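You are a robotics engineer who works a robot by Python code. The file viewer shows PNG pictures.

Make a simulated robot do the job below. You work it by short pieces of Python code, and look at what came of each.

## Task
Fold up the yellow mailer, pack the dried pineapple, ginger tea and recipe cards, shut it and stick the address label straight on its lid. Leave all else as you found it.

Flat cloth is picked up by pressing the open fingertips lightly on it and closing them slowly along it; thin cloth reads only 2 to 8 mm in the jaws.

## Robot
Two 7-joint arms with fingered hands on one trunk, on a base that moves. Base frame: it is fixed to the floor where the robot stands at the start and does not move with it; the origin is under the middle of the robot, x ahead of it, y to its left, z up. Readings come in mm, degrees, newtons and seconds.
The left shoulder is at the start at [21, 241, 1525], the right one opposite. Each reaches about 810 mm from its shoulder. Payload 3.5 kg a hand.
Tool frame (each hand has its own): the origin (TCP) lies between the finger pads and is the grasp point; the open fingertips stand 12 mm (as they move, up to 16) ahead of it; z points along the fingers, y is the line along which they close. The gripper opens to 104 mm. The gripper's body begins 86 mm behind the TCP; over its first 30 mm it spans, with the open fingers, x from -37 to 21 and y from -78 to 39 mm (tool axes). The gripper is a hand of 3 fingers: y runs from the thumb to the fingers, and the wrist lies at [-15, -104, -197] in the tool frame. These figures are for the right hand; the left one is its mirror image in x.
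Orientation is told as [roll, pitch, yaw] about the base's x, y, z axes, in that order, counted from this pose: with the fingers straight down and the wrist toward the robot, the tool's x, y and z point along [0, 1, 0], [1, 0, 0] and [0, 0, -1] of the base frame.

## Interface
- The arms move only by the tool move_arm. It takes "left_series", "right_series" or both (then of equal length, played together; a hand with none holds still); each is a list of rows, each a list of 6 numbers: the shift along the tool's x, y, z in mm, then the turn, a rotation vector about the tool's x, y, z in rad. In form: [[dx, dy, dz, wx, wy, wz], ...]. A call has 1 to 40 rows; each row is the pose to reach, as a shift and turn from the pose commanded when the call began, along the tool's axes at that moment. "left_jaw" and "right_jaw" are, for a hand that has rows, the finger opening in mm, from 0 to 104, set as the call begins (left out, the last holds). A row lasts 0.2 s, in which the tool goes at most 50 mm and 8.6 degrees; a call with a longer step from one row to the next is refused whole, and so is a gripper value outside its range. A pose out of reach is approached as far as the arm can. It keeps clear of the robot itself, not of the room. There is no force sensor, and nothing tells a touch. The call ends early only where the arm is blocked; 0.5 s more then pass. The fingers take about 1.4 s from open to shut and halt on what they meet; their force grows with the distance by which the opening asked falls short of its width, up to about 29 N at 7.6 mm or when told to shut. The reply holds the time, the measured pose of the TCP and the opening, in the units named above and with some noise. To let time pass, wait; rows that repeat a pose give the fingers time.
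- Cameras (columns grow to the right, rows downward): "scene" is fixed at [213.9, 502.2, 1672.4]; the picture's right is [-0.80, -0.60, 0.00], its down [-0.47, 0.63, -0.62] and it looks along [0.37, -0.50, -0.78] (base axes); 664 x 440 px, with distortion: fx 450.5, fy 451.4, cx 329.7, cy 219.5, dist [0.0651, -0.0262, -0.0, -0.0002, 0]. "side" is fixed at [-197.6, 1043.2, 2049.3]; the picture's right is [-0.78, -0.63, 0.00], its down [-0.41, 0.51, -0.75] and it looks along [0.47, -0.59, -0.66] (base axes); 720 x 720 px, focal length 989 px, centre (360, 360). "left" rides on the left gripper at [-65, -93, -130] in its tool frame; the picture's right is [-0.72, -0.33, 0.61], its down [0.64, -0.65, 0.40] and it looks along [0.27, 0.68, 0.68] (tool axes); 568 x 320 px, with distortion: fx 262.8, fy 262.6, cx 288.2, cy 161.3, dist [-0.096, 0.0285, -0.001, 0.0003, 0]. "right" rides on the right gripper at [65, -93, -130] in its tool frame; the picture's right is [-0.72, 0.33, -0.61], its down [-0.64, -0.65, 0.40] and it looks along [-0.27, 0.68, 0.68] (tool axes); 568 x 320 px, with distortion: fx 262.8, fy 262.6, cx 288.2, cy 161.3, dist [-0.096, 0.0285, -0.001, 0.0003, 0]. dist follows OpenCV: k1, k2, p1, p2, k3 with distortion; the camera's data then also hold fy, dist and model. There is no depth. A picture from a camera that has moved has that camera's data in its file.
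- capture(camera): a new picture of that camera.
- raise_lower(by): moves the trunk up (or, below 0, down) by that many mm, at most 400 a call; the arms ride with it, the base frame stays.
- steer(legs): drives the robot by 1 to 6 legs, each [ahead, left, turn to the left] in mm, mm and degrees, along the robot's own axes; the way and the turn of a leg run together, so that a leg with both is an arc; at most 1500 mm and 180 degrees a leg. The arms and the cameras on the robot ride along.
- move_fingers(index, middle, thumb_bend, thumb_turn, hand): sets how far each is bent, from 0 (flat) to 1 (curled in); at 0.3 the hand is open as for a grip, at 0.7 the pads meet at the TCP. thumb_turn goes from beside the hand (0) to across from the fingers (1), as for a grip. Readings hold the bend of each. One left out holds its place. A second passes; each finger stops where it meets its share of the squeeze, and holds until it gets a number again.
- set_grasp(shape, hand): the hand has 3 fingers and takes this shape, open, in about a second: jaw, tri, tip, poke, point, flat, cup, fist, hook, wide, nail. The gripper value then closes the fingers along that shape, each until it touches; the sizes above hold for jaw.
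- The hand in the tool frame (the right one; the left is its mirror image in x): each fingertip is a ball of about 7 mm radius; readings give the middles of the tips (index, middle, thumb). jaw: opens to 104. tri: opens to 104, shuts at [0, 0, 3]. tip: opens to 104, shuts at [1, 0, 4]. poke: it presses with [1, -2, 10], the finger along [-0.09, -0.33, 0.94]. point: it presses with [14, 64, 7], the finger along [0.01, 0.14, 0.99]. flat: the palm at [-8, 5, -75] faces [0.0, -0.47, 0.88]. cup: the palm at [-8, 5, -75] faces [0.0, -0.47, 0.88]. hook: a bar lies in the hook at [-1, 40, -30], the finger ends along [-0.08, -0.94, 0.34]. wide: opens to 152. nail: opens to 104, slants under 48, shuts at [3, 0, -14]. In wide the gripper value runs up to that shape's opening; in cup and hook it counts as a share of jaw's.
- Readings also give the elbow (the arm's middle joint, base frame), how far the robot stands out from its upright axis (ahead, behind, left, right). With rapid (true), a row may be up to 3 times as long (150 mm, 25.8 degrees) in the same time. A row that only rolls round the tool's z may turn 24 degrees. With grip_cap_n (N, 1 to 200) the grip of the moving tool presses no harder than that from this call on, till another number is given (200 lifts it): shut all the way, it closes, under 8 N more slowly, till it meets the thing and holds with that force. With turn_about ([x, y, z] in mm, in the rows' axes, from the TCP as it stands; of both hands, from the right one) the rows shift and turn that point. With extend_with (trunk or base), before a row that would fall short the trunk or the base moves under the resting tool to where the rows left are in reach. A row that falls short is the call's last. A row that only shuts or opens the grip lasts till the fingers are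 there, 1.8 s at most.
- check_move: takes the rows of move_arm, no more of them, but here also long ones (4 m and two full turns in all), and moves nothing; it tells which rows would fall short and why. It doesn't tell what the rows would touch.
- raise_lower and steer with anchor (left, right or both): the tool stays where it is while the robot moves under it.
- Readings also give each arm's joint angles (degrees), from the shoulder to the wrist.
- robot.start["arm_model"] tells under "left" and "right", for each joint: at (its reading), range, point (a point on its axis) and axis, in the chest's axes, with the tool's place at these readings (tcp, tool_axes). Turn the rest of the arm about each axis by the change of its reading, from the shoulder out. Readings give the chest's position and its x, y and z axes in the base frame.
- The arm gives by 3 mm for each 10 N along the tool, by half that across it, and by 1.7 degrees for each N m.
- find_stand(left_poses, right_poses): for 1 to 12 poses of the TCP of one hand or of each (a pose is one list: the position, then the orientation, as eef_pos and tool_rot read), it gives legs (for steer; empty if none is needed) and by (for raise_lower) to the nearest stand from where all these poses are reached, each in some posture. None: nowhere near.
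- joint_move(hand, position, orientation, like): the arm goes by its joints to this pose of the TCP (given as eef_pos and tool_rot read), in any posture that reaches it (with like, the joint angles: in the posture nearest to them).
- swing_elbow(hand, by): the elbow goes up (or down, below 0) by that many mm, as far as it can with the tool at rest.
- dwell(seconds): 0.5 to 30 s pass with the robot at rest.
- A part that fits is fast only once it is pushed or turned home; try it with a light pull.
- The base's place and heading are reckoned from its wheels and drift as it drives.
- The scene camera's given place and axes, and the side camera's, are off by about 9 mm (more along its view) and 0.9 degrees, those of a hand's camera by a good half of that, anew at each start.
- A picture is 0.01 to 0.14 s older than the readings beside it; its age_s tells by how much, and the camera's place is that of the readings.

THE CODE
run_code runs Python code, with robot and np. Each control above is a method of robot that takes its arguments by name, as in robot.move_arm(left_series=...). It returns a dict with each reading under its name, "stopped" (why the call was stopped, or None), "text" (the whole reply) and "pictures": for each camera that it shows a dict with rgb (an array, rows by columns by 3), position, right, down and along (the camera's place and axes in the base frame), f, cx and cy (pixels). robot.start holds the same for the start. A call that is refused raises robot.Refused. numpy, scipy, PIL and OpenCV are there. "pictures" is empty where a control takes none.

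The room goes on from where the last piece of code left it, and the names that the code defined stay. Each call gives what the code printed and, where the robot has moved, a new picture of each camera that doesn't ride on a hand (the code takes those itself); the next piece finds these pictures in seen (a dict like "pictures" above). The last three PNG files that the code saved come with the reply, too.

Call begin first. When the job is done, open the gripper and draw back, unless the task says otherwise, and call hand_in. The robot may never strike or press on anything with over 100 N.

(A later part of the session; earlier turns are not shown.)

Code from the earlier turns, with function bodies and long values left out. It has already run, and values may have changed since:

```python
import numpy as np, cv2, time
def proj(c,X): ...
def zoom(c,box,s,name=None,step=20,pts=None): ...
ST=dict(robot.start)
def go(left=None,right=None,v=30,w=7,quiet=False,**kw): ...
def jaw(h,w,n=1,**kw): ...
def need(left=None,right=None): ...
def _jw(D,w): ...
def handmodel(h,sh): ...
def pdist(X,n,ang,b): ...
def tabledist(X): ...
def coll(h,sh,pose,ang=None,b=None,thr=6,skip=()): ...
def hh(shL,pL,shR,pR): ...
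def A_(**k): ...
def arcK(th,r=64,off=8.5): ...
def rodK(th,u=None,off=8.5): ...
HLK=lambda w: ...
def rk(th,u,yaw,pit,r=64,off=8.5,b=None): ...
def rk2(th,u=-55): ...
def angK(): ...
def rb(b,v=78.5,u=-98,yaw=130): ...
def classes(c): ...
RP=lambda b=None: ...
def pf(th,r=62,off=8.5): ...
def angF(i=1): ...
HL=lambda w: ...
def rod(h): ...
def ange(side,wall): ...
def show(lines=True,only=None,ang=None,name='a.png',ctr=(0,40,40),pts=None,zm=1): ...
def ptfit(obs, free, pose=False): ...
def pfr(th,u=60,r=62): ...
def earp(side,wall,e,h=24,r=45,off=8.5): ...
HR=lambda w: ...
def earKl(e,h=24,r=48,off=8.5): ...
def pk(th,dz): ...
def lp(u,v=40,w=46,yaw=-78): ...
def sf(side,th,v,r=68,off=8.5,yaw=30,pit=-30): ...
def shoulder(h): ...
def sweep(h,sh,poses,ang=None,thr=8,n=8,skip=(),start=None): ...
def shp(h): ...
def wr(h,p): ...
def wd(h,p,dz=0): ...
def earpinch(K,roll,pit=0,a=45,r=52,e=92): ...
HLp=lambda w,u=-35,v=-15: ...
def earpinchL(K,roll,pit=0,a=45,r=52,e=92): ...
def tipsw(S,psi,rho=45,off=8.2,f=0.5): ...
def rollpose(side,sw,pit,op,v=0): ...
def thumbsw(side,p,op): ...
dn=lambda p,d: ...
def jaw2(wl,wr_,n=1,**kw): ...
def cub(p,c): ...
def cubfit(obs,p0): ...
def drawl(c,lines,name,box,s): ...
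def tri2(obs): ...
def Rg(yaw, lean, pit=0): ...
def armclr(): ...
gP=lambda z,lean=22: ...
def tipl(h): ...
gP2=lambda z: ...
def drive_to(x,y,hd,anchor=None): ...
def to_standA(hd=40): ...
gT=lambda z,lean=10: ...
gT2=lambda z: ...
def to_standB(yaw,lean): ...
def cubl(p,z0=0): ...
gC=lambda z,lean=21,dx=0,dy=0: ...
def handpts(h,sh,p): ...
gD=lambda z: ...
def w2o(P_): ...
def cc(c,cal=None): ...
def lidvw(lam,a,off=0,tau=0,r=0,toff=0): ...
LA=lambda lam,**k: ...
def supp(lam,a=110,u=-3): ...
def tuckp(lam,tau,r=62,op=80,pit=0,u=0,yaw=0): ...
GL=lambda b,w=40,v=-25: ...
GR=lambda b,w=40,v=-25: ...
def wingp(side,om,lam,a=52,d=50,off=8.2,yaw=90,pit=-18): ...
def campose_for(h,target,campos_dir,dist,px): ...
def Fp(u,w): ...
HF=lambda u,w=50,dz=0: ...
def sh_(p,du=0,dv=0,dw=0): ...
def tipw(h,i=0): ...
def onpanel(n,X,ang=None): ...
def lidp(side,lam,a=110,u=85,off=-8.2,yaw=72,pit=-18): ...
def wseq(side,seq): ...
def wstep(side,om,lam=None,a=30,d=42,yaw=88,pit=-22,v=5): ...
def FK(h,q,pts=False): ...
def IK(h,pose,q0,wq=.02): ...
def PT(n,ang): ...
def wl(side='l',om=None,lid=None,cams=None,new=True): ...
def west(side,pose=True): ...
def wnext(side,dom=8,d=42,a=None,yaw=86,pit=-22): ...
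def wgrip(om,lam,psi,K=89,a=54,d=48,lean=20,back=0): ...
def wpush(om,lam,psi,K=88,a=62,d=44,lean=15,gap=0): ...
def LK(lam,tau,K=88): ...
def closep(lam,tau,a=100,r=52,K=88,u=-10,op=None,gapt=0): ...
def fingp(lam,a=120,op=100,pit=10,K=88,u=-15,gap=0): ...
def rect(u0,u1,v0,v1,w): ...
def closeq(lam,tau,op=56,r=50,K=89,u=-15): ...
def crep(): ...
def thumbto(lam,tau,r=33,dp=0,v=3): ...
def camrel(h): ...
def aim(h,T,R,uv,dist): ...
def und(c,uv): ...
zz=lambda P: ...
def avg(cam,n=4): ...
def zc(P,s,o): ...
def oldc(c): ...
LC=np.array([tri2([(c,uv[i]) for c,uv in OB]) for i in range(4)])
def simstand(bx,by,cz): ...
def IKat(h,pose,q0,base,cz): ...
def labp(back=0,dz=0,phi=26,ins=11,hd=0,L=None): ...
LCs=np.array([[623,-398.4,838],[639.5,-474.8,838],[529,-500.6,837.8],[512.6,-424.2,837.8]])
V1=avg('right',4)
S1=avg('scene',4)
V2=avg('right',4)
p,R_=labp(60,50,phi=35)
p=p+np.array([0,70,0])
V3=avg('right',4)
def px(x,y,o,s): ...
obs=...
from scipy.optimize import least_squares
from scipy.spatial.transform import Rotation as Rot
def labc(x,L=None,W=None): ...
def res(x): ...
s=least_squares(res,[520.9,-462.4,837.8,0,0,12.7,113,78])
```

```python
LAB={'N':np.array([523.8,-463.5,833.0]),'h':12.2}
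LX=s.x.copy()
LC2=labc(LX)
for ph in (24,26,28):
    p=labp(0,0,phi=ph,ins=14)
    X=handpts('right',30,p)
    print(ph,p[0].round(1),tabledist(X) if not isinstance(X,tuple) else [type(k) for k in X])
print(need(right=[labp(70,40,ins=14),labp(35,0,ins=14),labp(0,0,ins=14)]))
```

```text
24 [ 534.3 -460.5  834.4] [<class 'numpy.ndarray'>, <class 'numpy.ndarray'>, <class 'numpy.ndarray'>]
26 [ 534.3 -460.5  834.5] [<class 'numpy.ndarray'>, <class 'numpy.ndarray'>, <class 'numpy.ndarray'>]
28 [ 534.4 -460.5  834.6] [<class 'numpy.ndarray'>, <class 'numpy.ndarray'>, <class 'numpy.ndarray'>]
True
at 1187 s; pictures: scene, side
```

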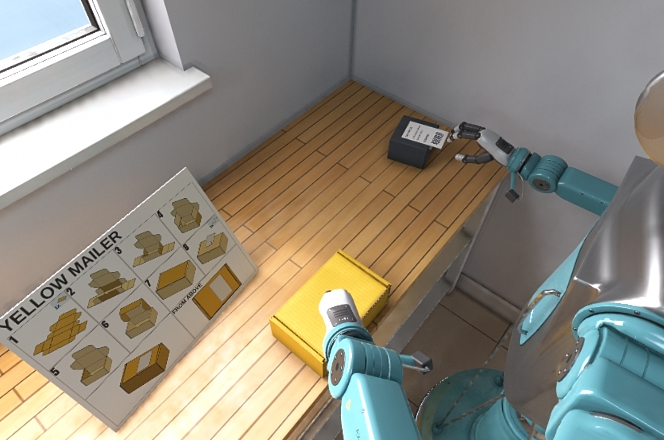

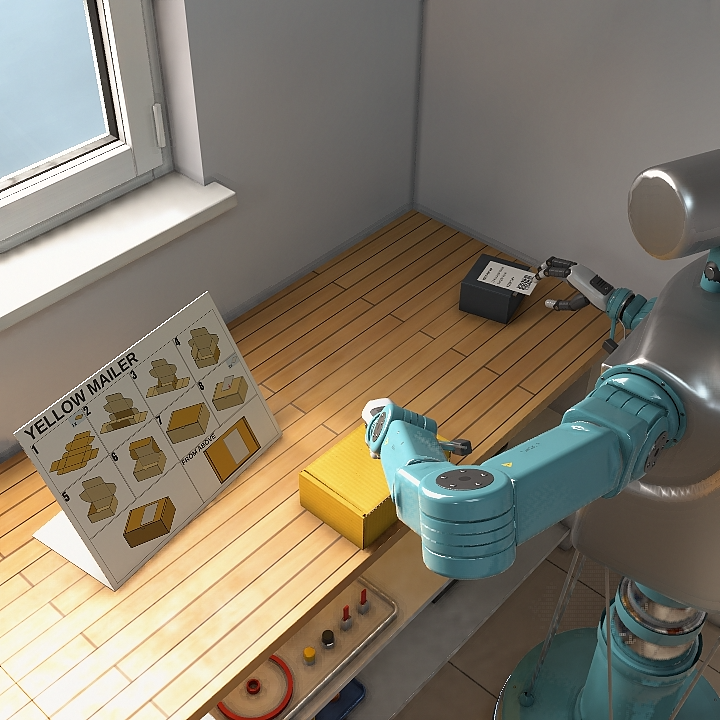

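```python
for ph in (22,24,26,28,30):
    p=labp(0,0,phi=ph,ins=14)
    X,rad,nm=handpts('right',30,p)
    d=tabledist(X)-rad
    o={}
    for k in set(nm.tolist()): o[k]=round(float(d[nm==k].min()),1)
    print(ph,sorted(o.items(),key=lambda t:t[1])[:5])
```

```text
22 [('camT', 6.9), ('wristT', 10.2), ('wrist0', 15.5), ('cam0', 22.9), ('thu1', 39.0)]
24 [('camT', 12.8), ('wristT', 17.1), ('wrist0', 22.6), ('cam0', 28.8), ('thu1', 40.1)]
26 [('camT', 18.7), ('wristT', 24.2), ('wrist0', 29.6), ('cam0', 34.7), ('thu1', 41.2)]
28 [('camT', 24.7), ('wristT', 31.2), ('wrist0', 36.6), ('cam0', 40.7), ('thu1', 42.3)]
30 [('camT', 30.6), ('wristT', 38.3), ('thu1', 43.4), ('wrist0', 43.6), ('thu2', 44.8)]
at 1187 s; pictures: none, as the robot has not moved
```

```python
go(right=[labp(70,45,ins=14)],v=25,right_jaw=32); print(armclr())
go(right=[labp(45,10,ins=14),labp(35,0,ins=14)],v=12); print(armclr(),ST['right_joint angles'])
V4=avg('right',4)
uv=proj(cc(V4),LC2); print(uv.round(1))
drawl(cc(V4),[(np.vstack([LC2,LC2[:1]]),(255,0,0))],'a.png',(160,130,360,300),6)
S1=avg('scene',3)
zoom(S1,(380,90,540,210),8,'b.png')
```

```text
right [ 464.9 -461.6  880.6] [  0.3 -64.   -0.2] err [ 0.6 -1.1  1.1] [ 0.1 -0.   0.1] w 32.4
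{'elbow': [-19.0, -429.0, 956.0], 'disp': 249, 'box': 523, 'wall': 124}
right [ 499.  -462.7  833.7] [  0.3 -64.   -0.2] err [-0.3 -2.2 -0.8] [ 0.1 -0.   0.1] w 32.4
{'elbow': [28.0, -424.0, 938.0], 'disp': 214, 'box': 515, 'wall': 125} [-7.5, 25.9, 6.2, 82.4, 9.8, 30.8, 17.8]
[[186.4 162.8]
 [239.4 205.3]
 [297.8 236.3]
 [226.  176.8]]
at 1194 s; pictures: scene, side, a.png, b.png
```

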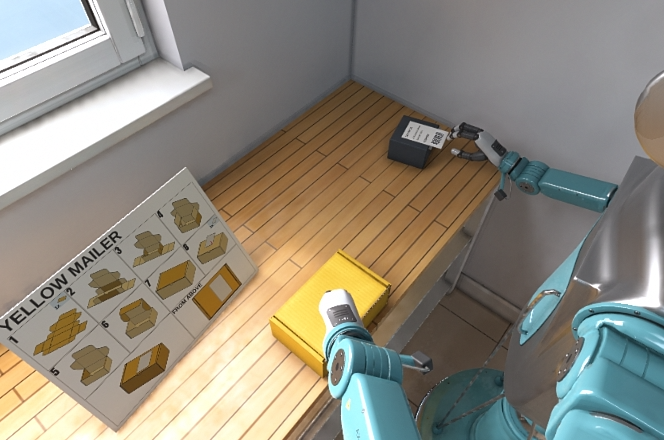

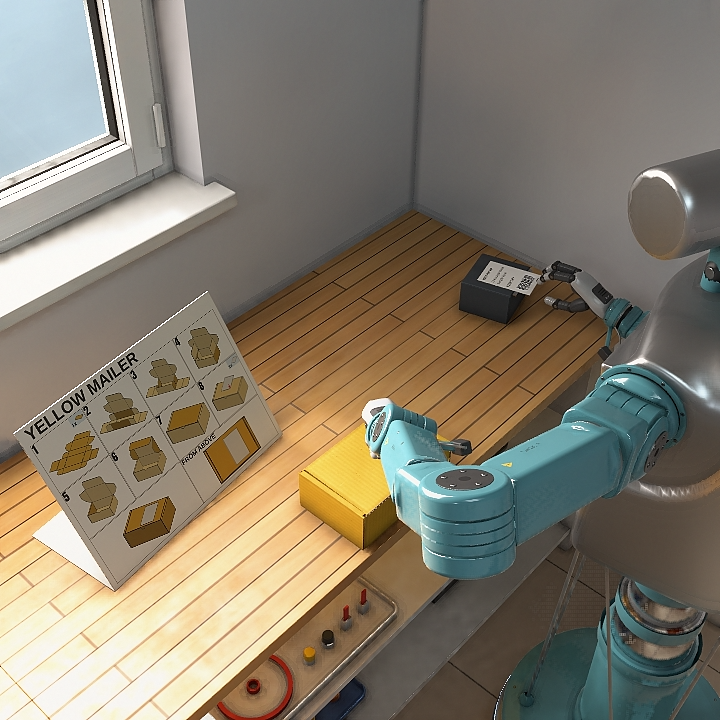

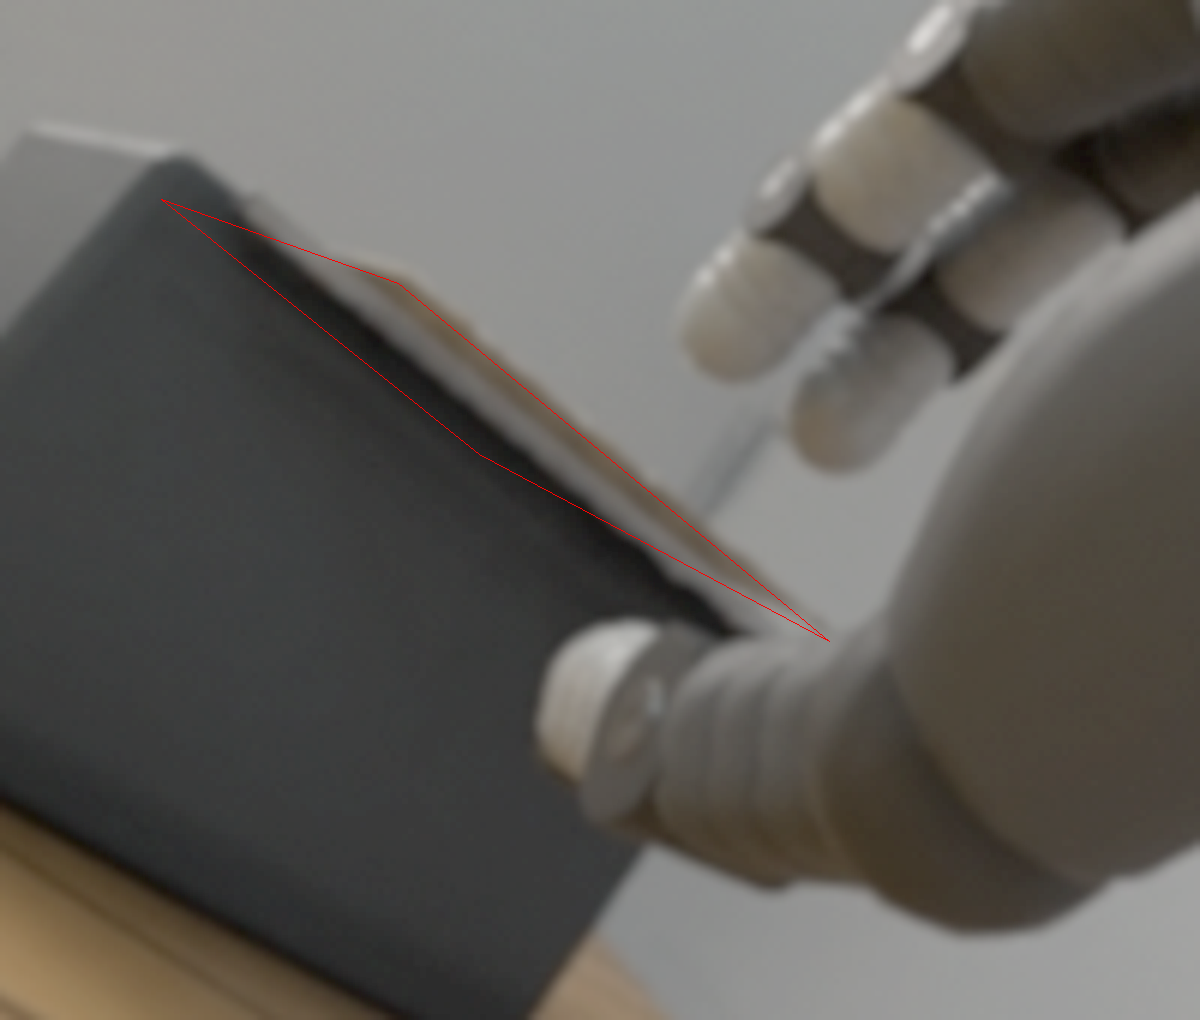

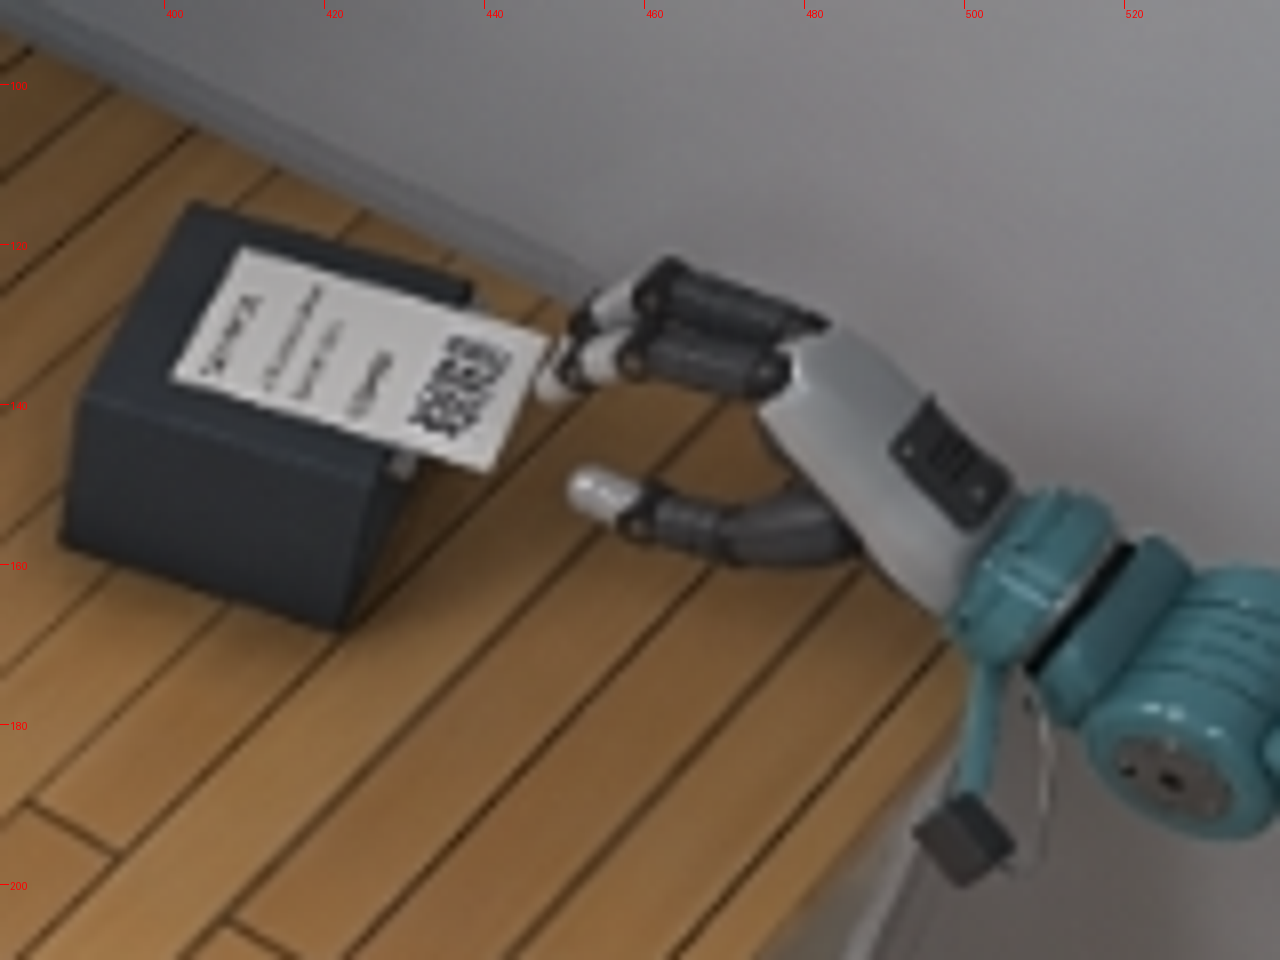

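```python
LAB['N'][2]=834.0; LX[2]=834.0; LC2=labc(LX)
p=labp(0,0,ins=14); p=(p[0]+np.array([0,1.5,0.5]),p[1])
go(right=[p],v=8); print(armclr())
V5=avg('right',4)
T=np.array([tipw('right',i) for i in range(3)]); print(T.round(1))
lines=[(np.vstack([LC2,LC2[:1]]),(255,0,0))]
for t in T:
    c=cc(V5); a=np.linspace(0,2*np.pi,24)
    lines.append((t+7*(np.outer(np.cos(a),c['right'])+np.outer(np.sin(a),c['down'])),(0,255,0)))
drawl(cc(V5),lines,'a.png',(160,130,360,300),6)
S1=avg('scene',3)
zoom(S1,(380,90,540,210),8,'b.png')
```

```text
right [ 533.3 -459.1  836.7] [  0.3 -64.   -0.2] err [-1.  -0.1  0.7] [ 0.1 -0.   0.1] w 32.4
{'elbow': [55.0, -424.0, 937.0], 'disp': 180, 'box': 504, 'wall': 130}
[[ 547.5 -453.6  856.2]
 [ 546.8 -470.3  855.9]
 [ 525.3 -459.1  813.3]]
at 1199 s; pictures: scene, side, a.png, b.png
```

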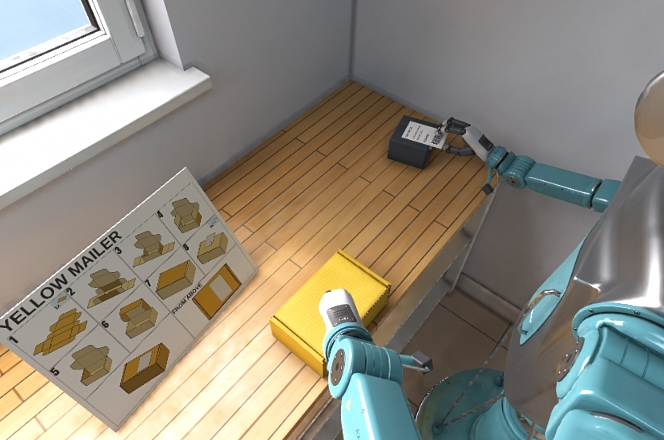

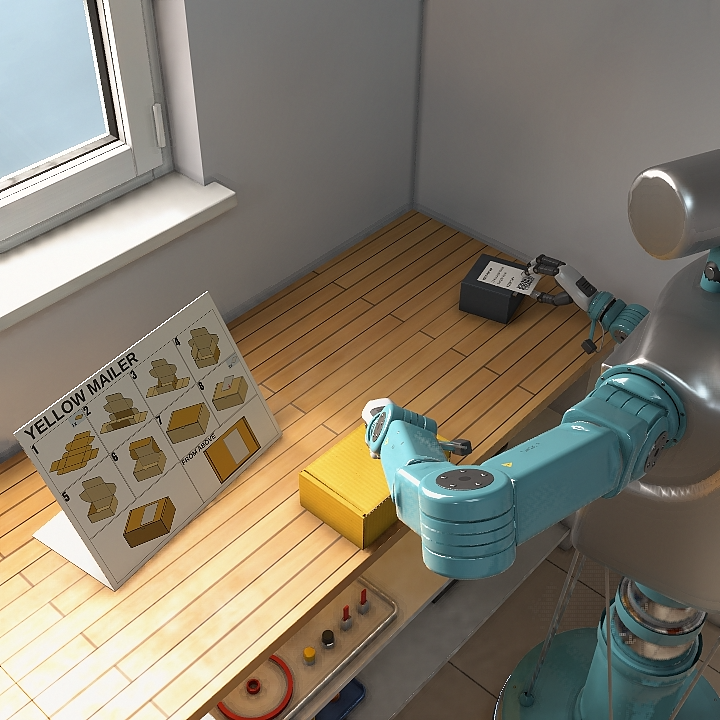

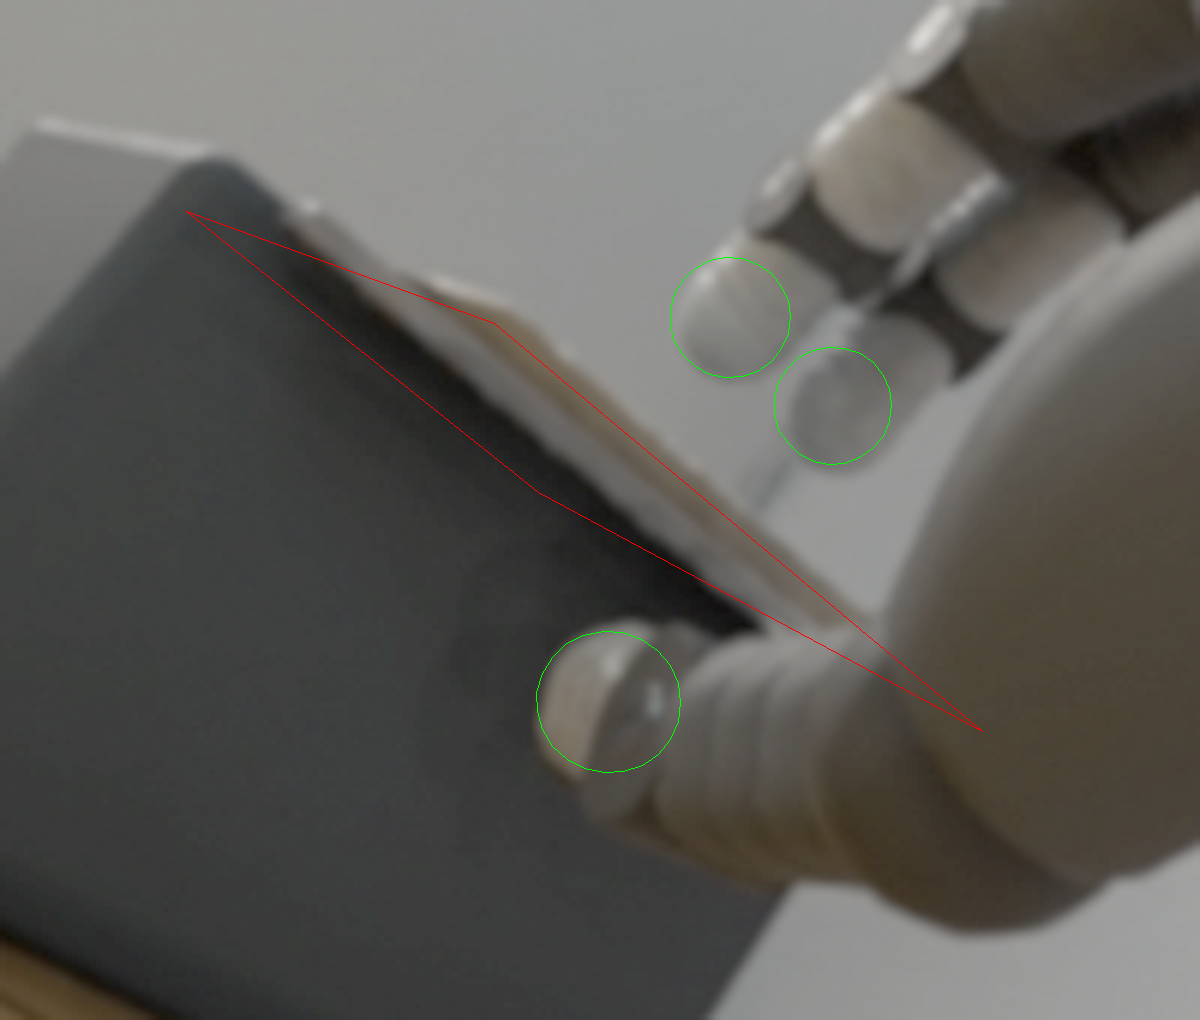

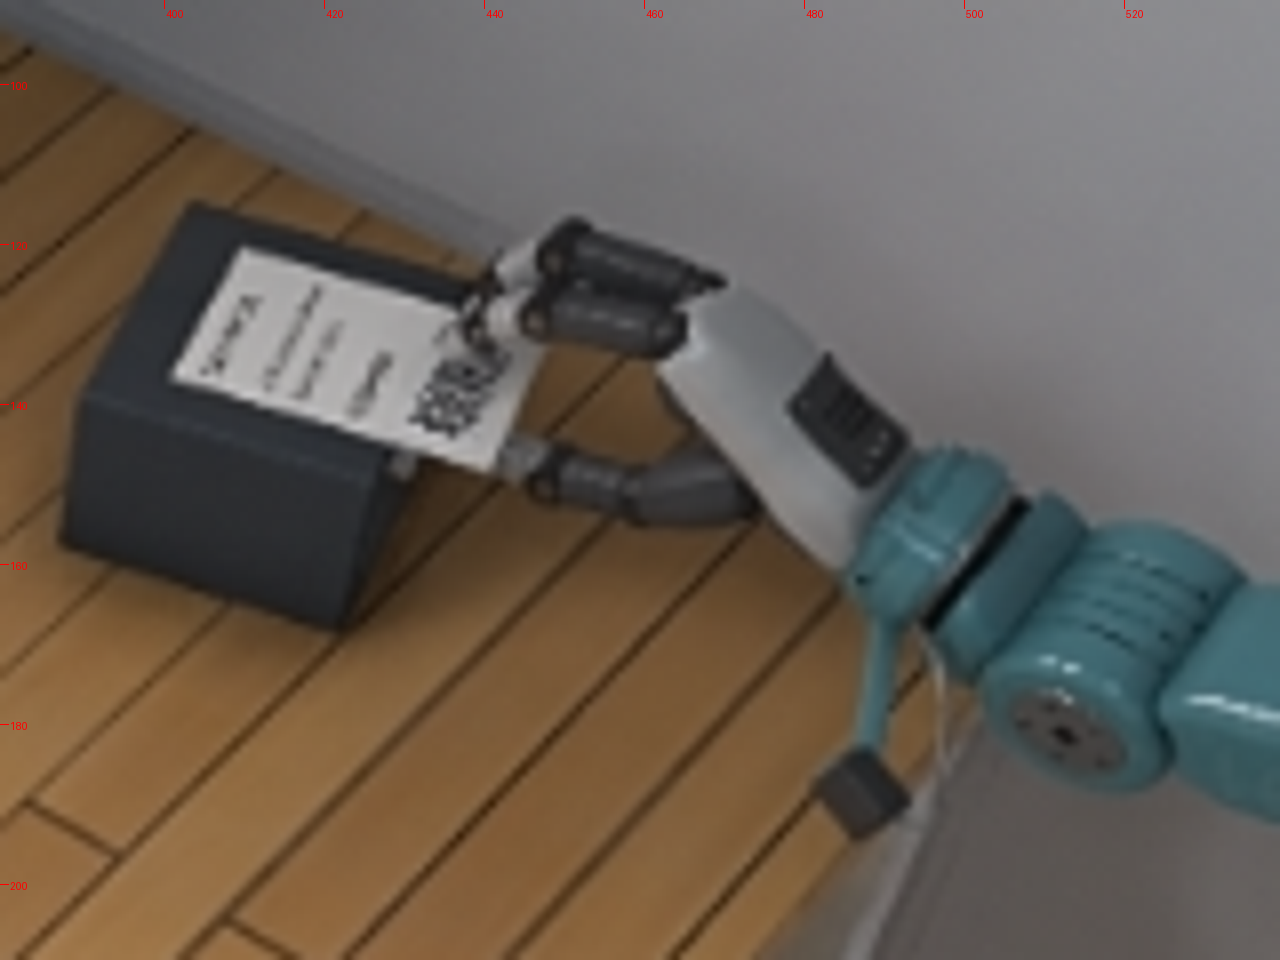

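```python
p=(p[0]+np.array([3.5,0,0.5]),p[1])
go(right=[p],v=5)
jaw('right',10,n=2,grip_cap_n=6)
def labview(name='a.png',L=None):
    V=avg('right',3)
    T=np.array([tipw('right',i) for i in range(3)]); print(T.round(1), ST['right_grip_width'], ST['right_fingertips'])
    L=LC2 if L is None else L
    lines=[(np.vstack([L,L[:1]]),(255,0,0))]
    for t in T:
        c=cc(V); a=np.linspace(0,2*np.pi,24)
        lines.append((t+7*(np.outer(np.cos(a),c['right'])+np.outer(np.sin(a),c['down'])),(0,255,0)))
    drawl(cc(V),lines,name,(160,130,360,300),6)
    return V
V6=labview()
S1=avg('scene',3)
zoom(S1,(380,90,540,210),8,'b.png')
```

```text
right [ 537.5 -459.2  838.4] [  0.3 -64.   -0.2] err [-0.3 -0.2  1.9] [ 0.1 -0.   0.1] w 32.4
[[ 545.3 -453.4  846.7]
 [ 545.8 -470.7  846.5]
 [ 534.7 -459.3  825.7]] 10.3 [[5.8, 11.1, 3.6], [-11.5, 11.1, 4.1], [-0.1, -12.4, 3.3]]
at 1205 s; pictures: scene, side, a.png, b.png
```

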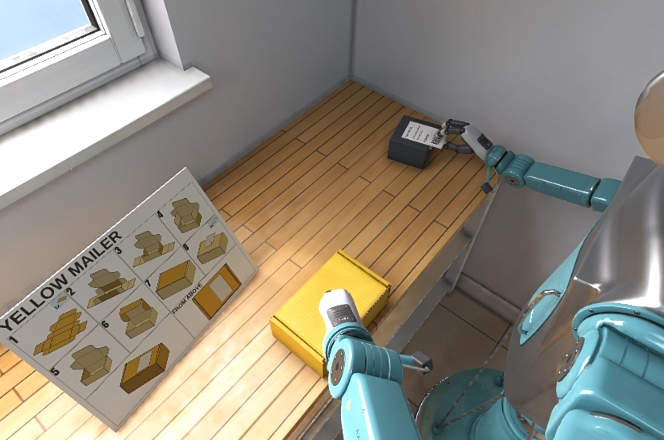

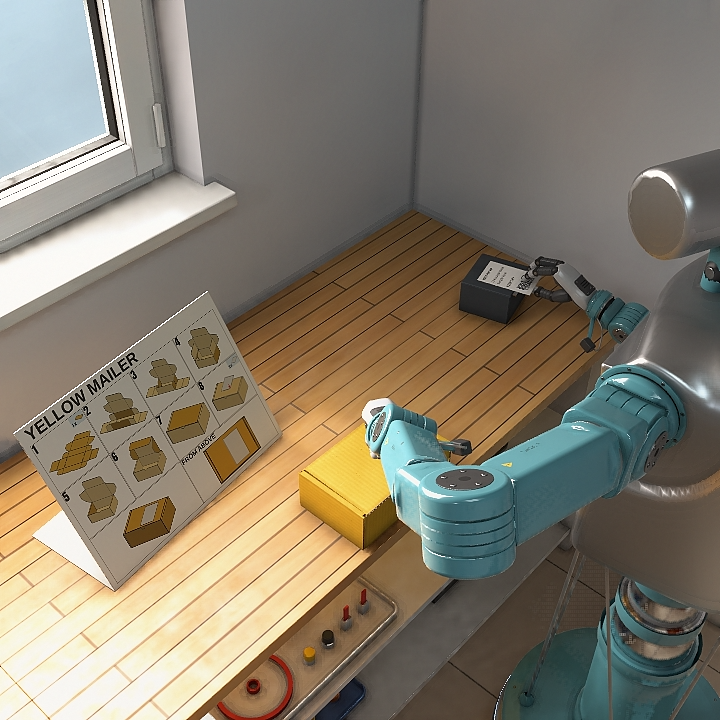

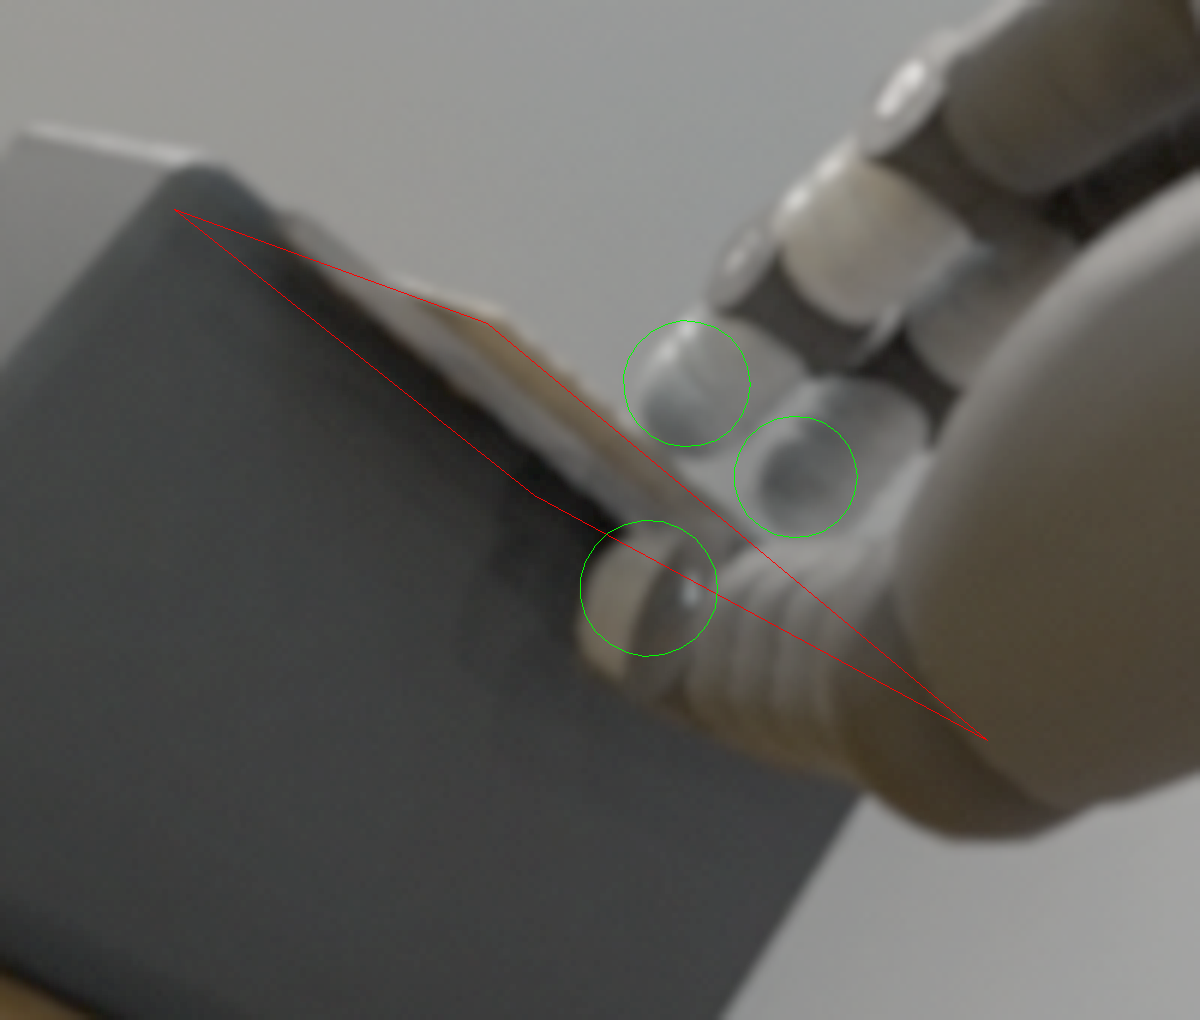

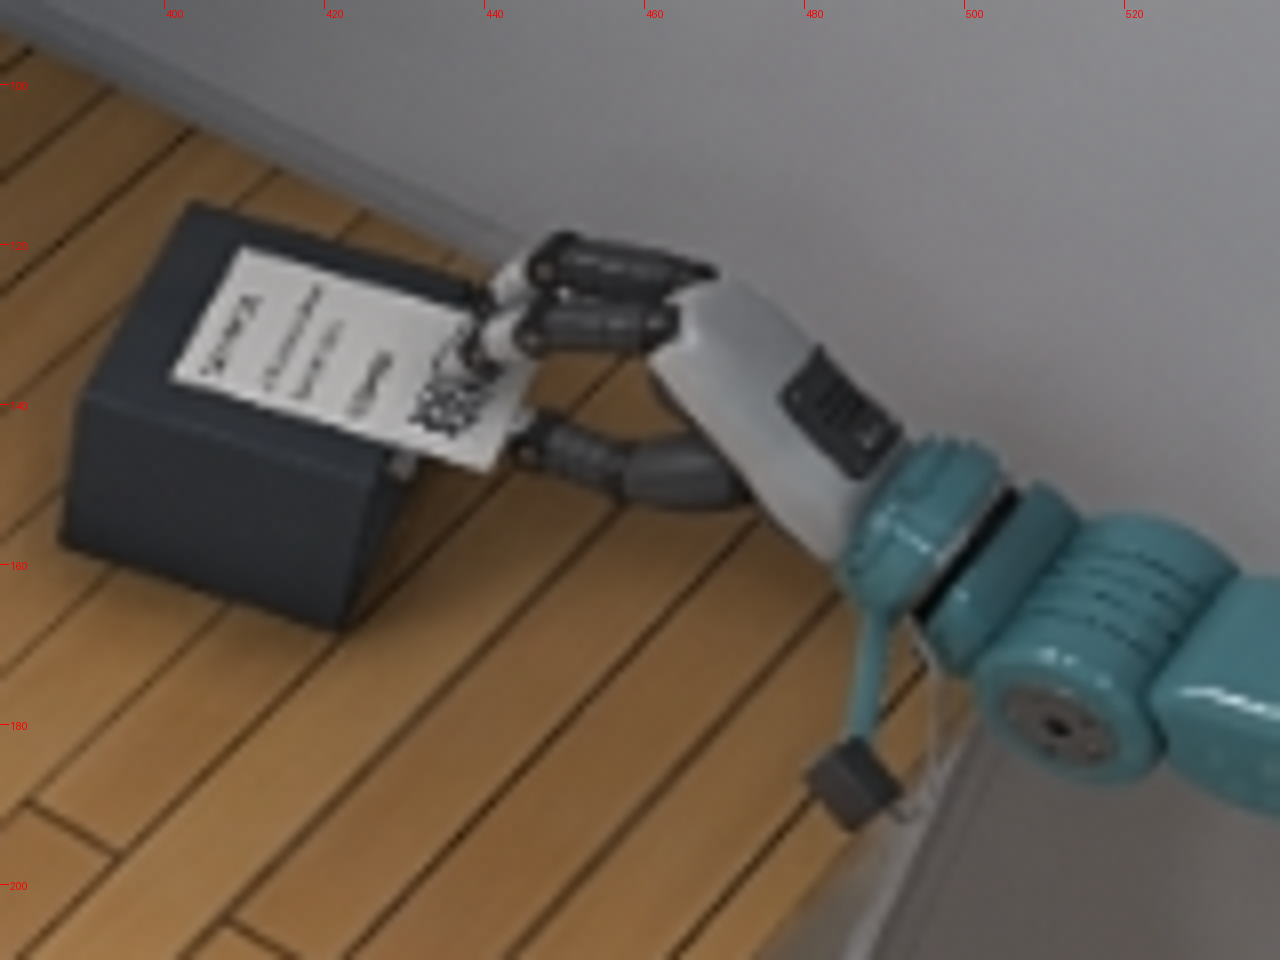

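```python
jaw('right',0,n=3,grip_cap_n=7)
print(ST['right_eef_pos'],ST['right_tool_rot'],ST['right_bend'])
V7=labview()
S1=avg('scene',3)
zoom(S1,(380,90,540,210),8,'b.png')
```

```text
[537.4, -459.1, 838.6] [0.5, -64.1, -0.4] [0.68, 0.71, 0.69, 1.0]
[[ 542.4 -452.2  840.2]
 [ 542.2 -470.2  842.5]
 [ 536.1 -458.9  829. ]] 0.0 [[6.9, 3.6, 3.8], [-11.1, 5.6, 2.6], [0.2, -9.2, 3.0]]
at 1209 s; pictures: scene, side, a.png, b.png
```

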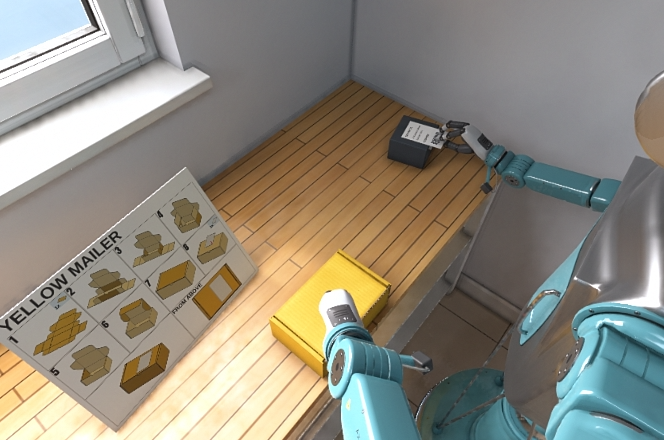

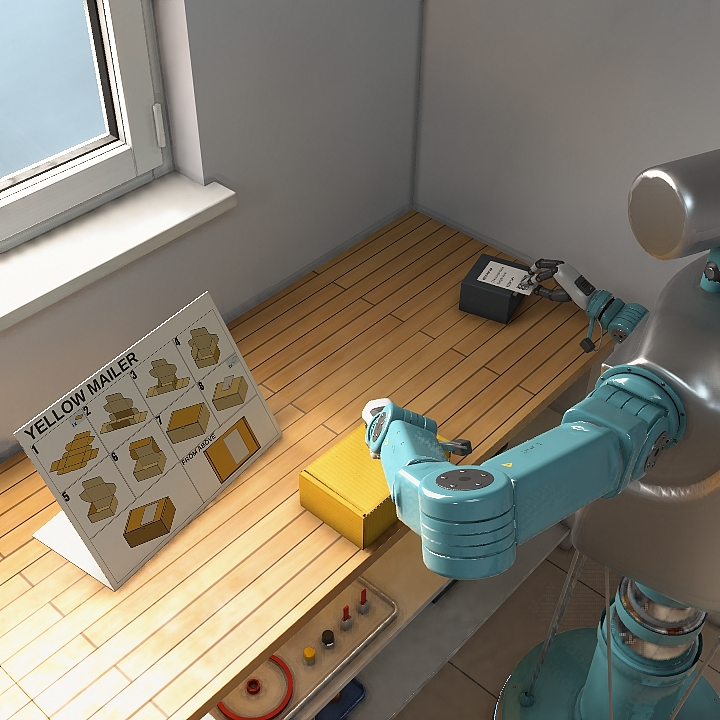

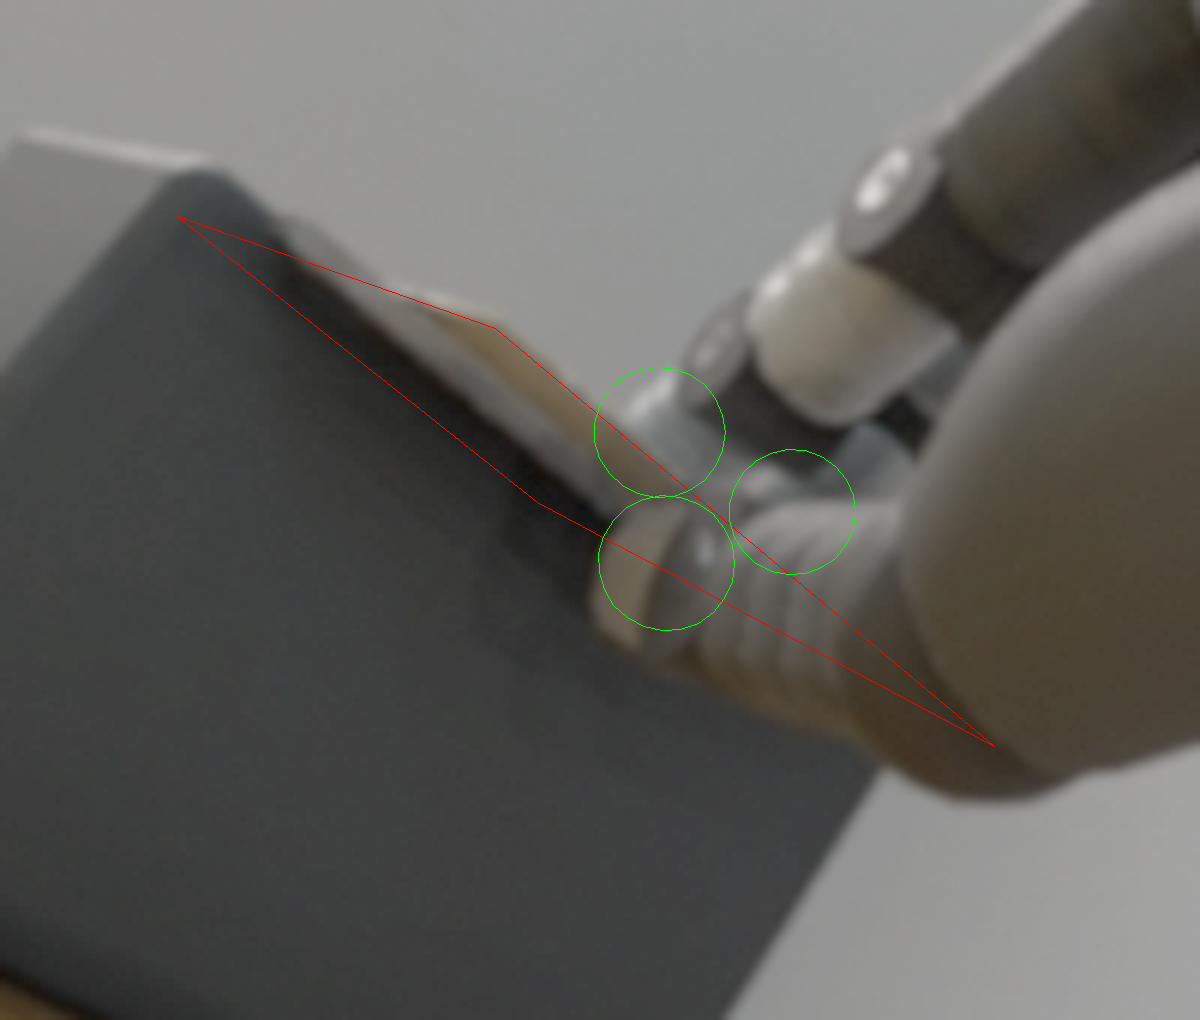

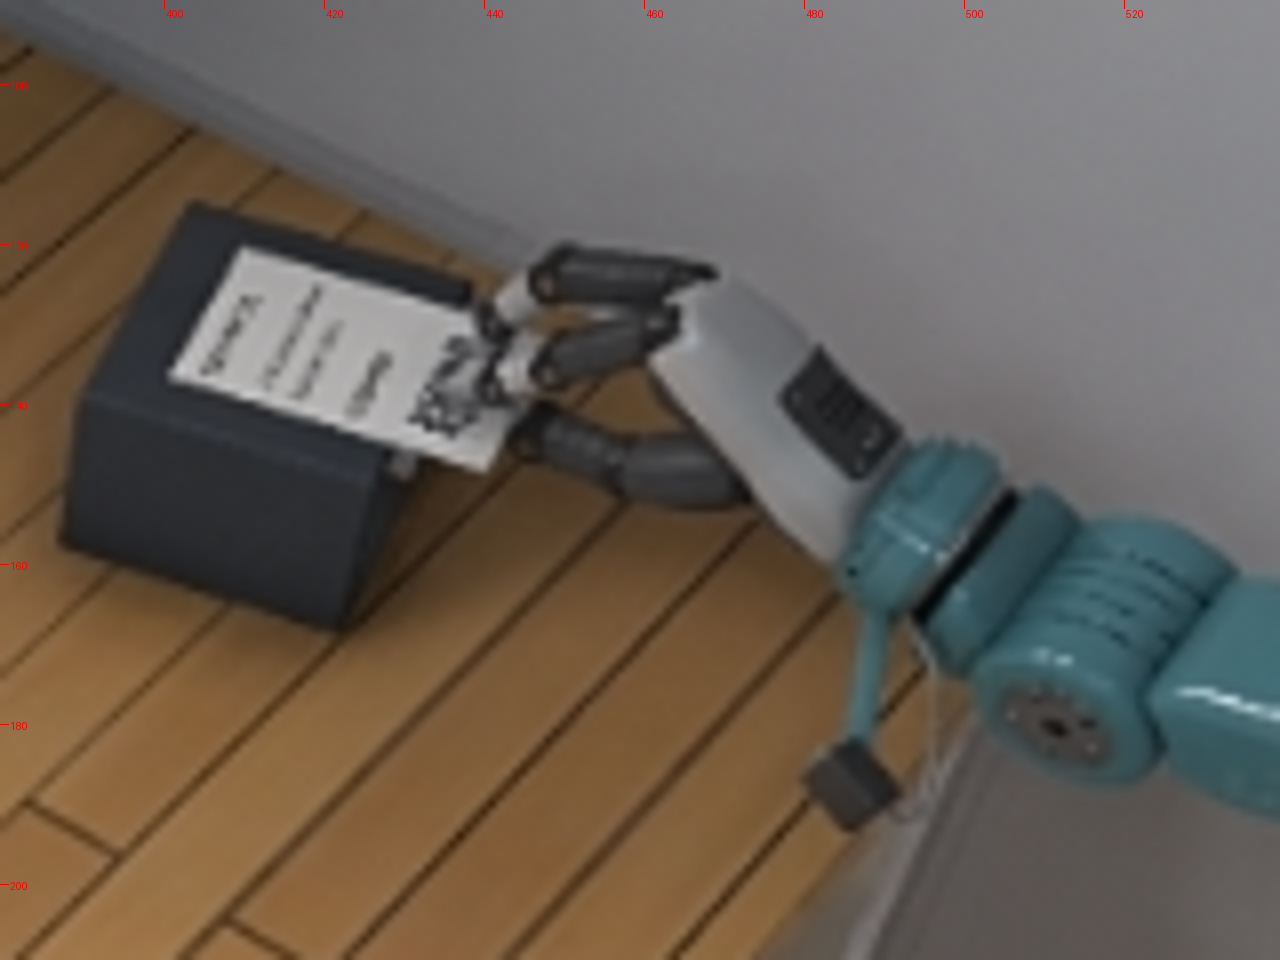

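```python
P0=p
p=(P0[0]+np.array([-3,0,12]),P0[1])
go(right=[p],v=3)
V8=labview()
S1=avg('scene',3)
zoom(S1,(380,90,540,210),8,'b.png')
D1=avg('side',3)
zoom(D1,(440,230,600,350),8,'c.png')
```

```text
right [ 535.6 -461.7  850.6] [  0.4 -63.9  -0.3] err [ 0.8 -2.7  2.1] [0.2 0.1 0.1] w 0.0
[[ 540.7 -456.1  851.1]
 [ 540.4 -472.8  854.5]
 [ 534.2 -461.5  841. ]] 0.0 [[5.6, 2.7, 4.4], [-11.1, 5.6, 2.6], [0.2, -9.2, 3.0]]
at 1215 s; pictures: scene, side, a.png, b.png, c.png
```

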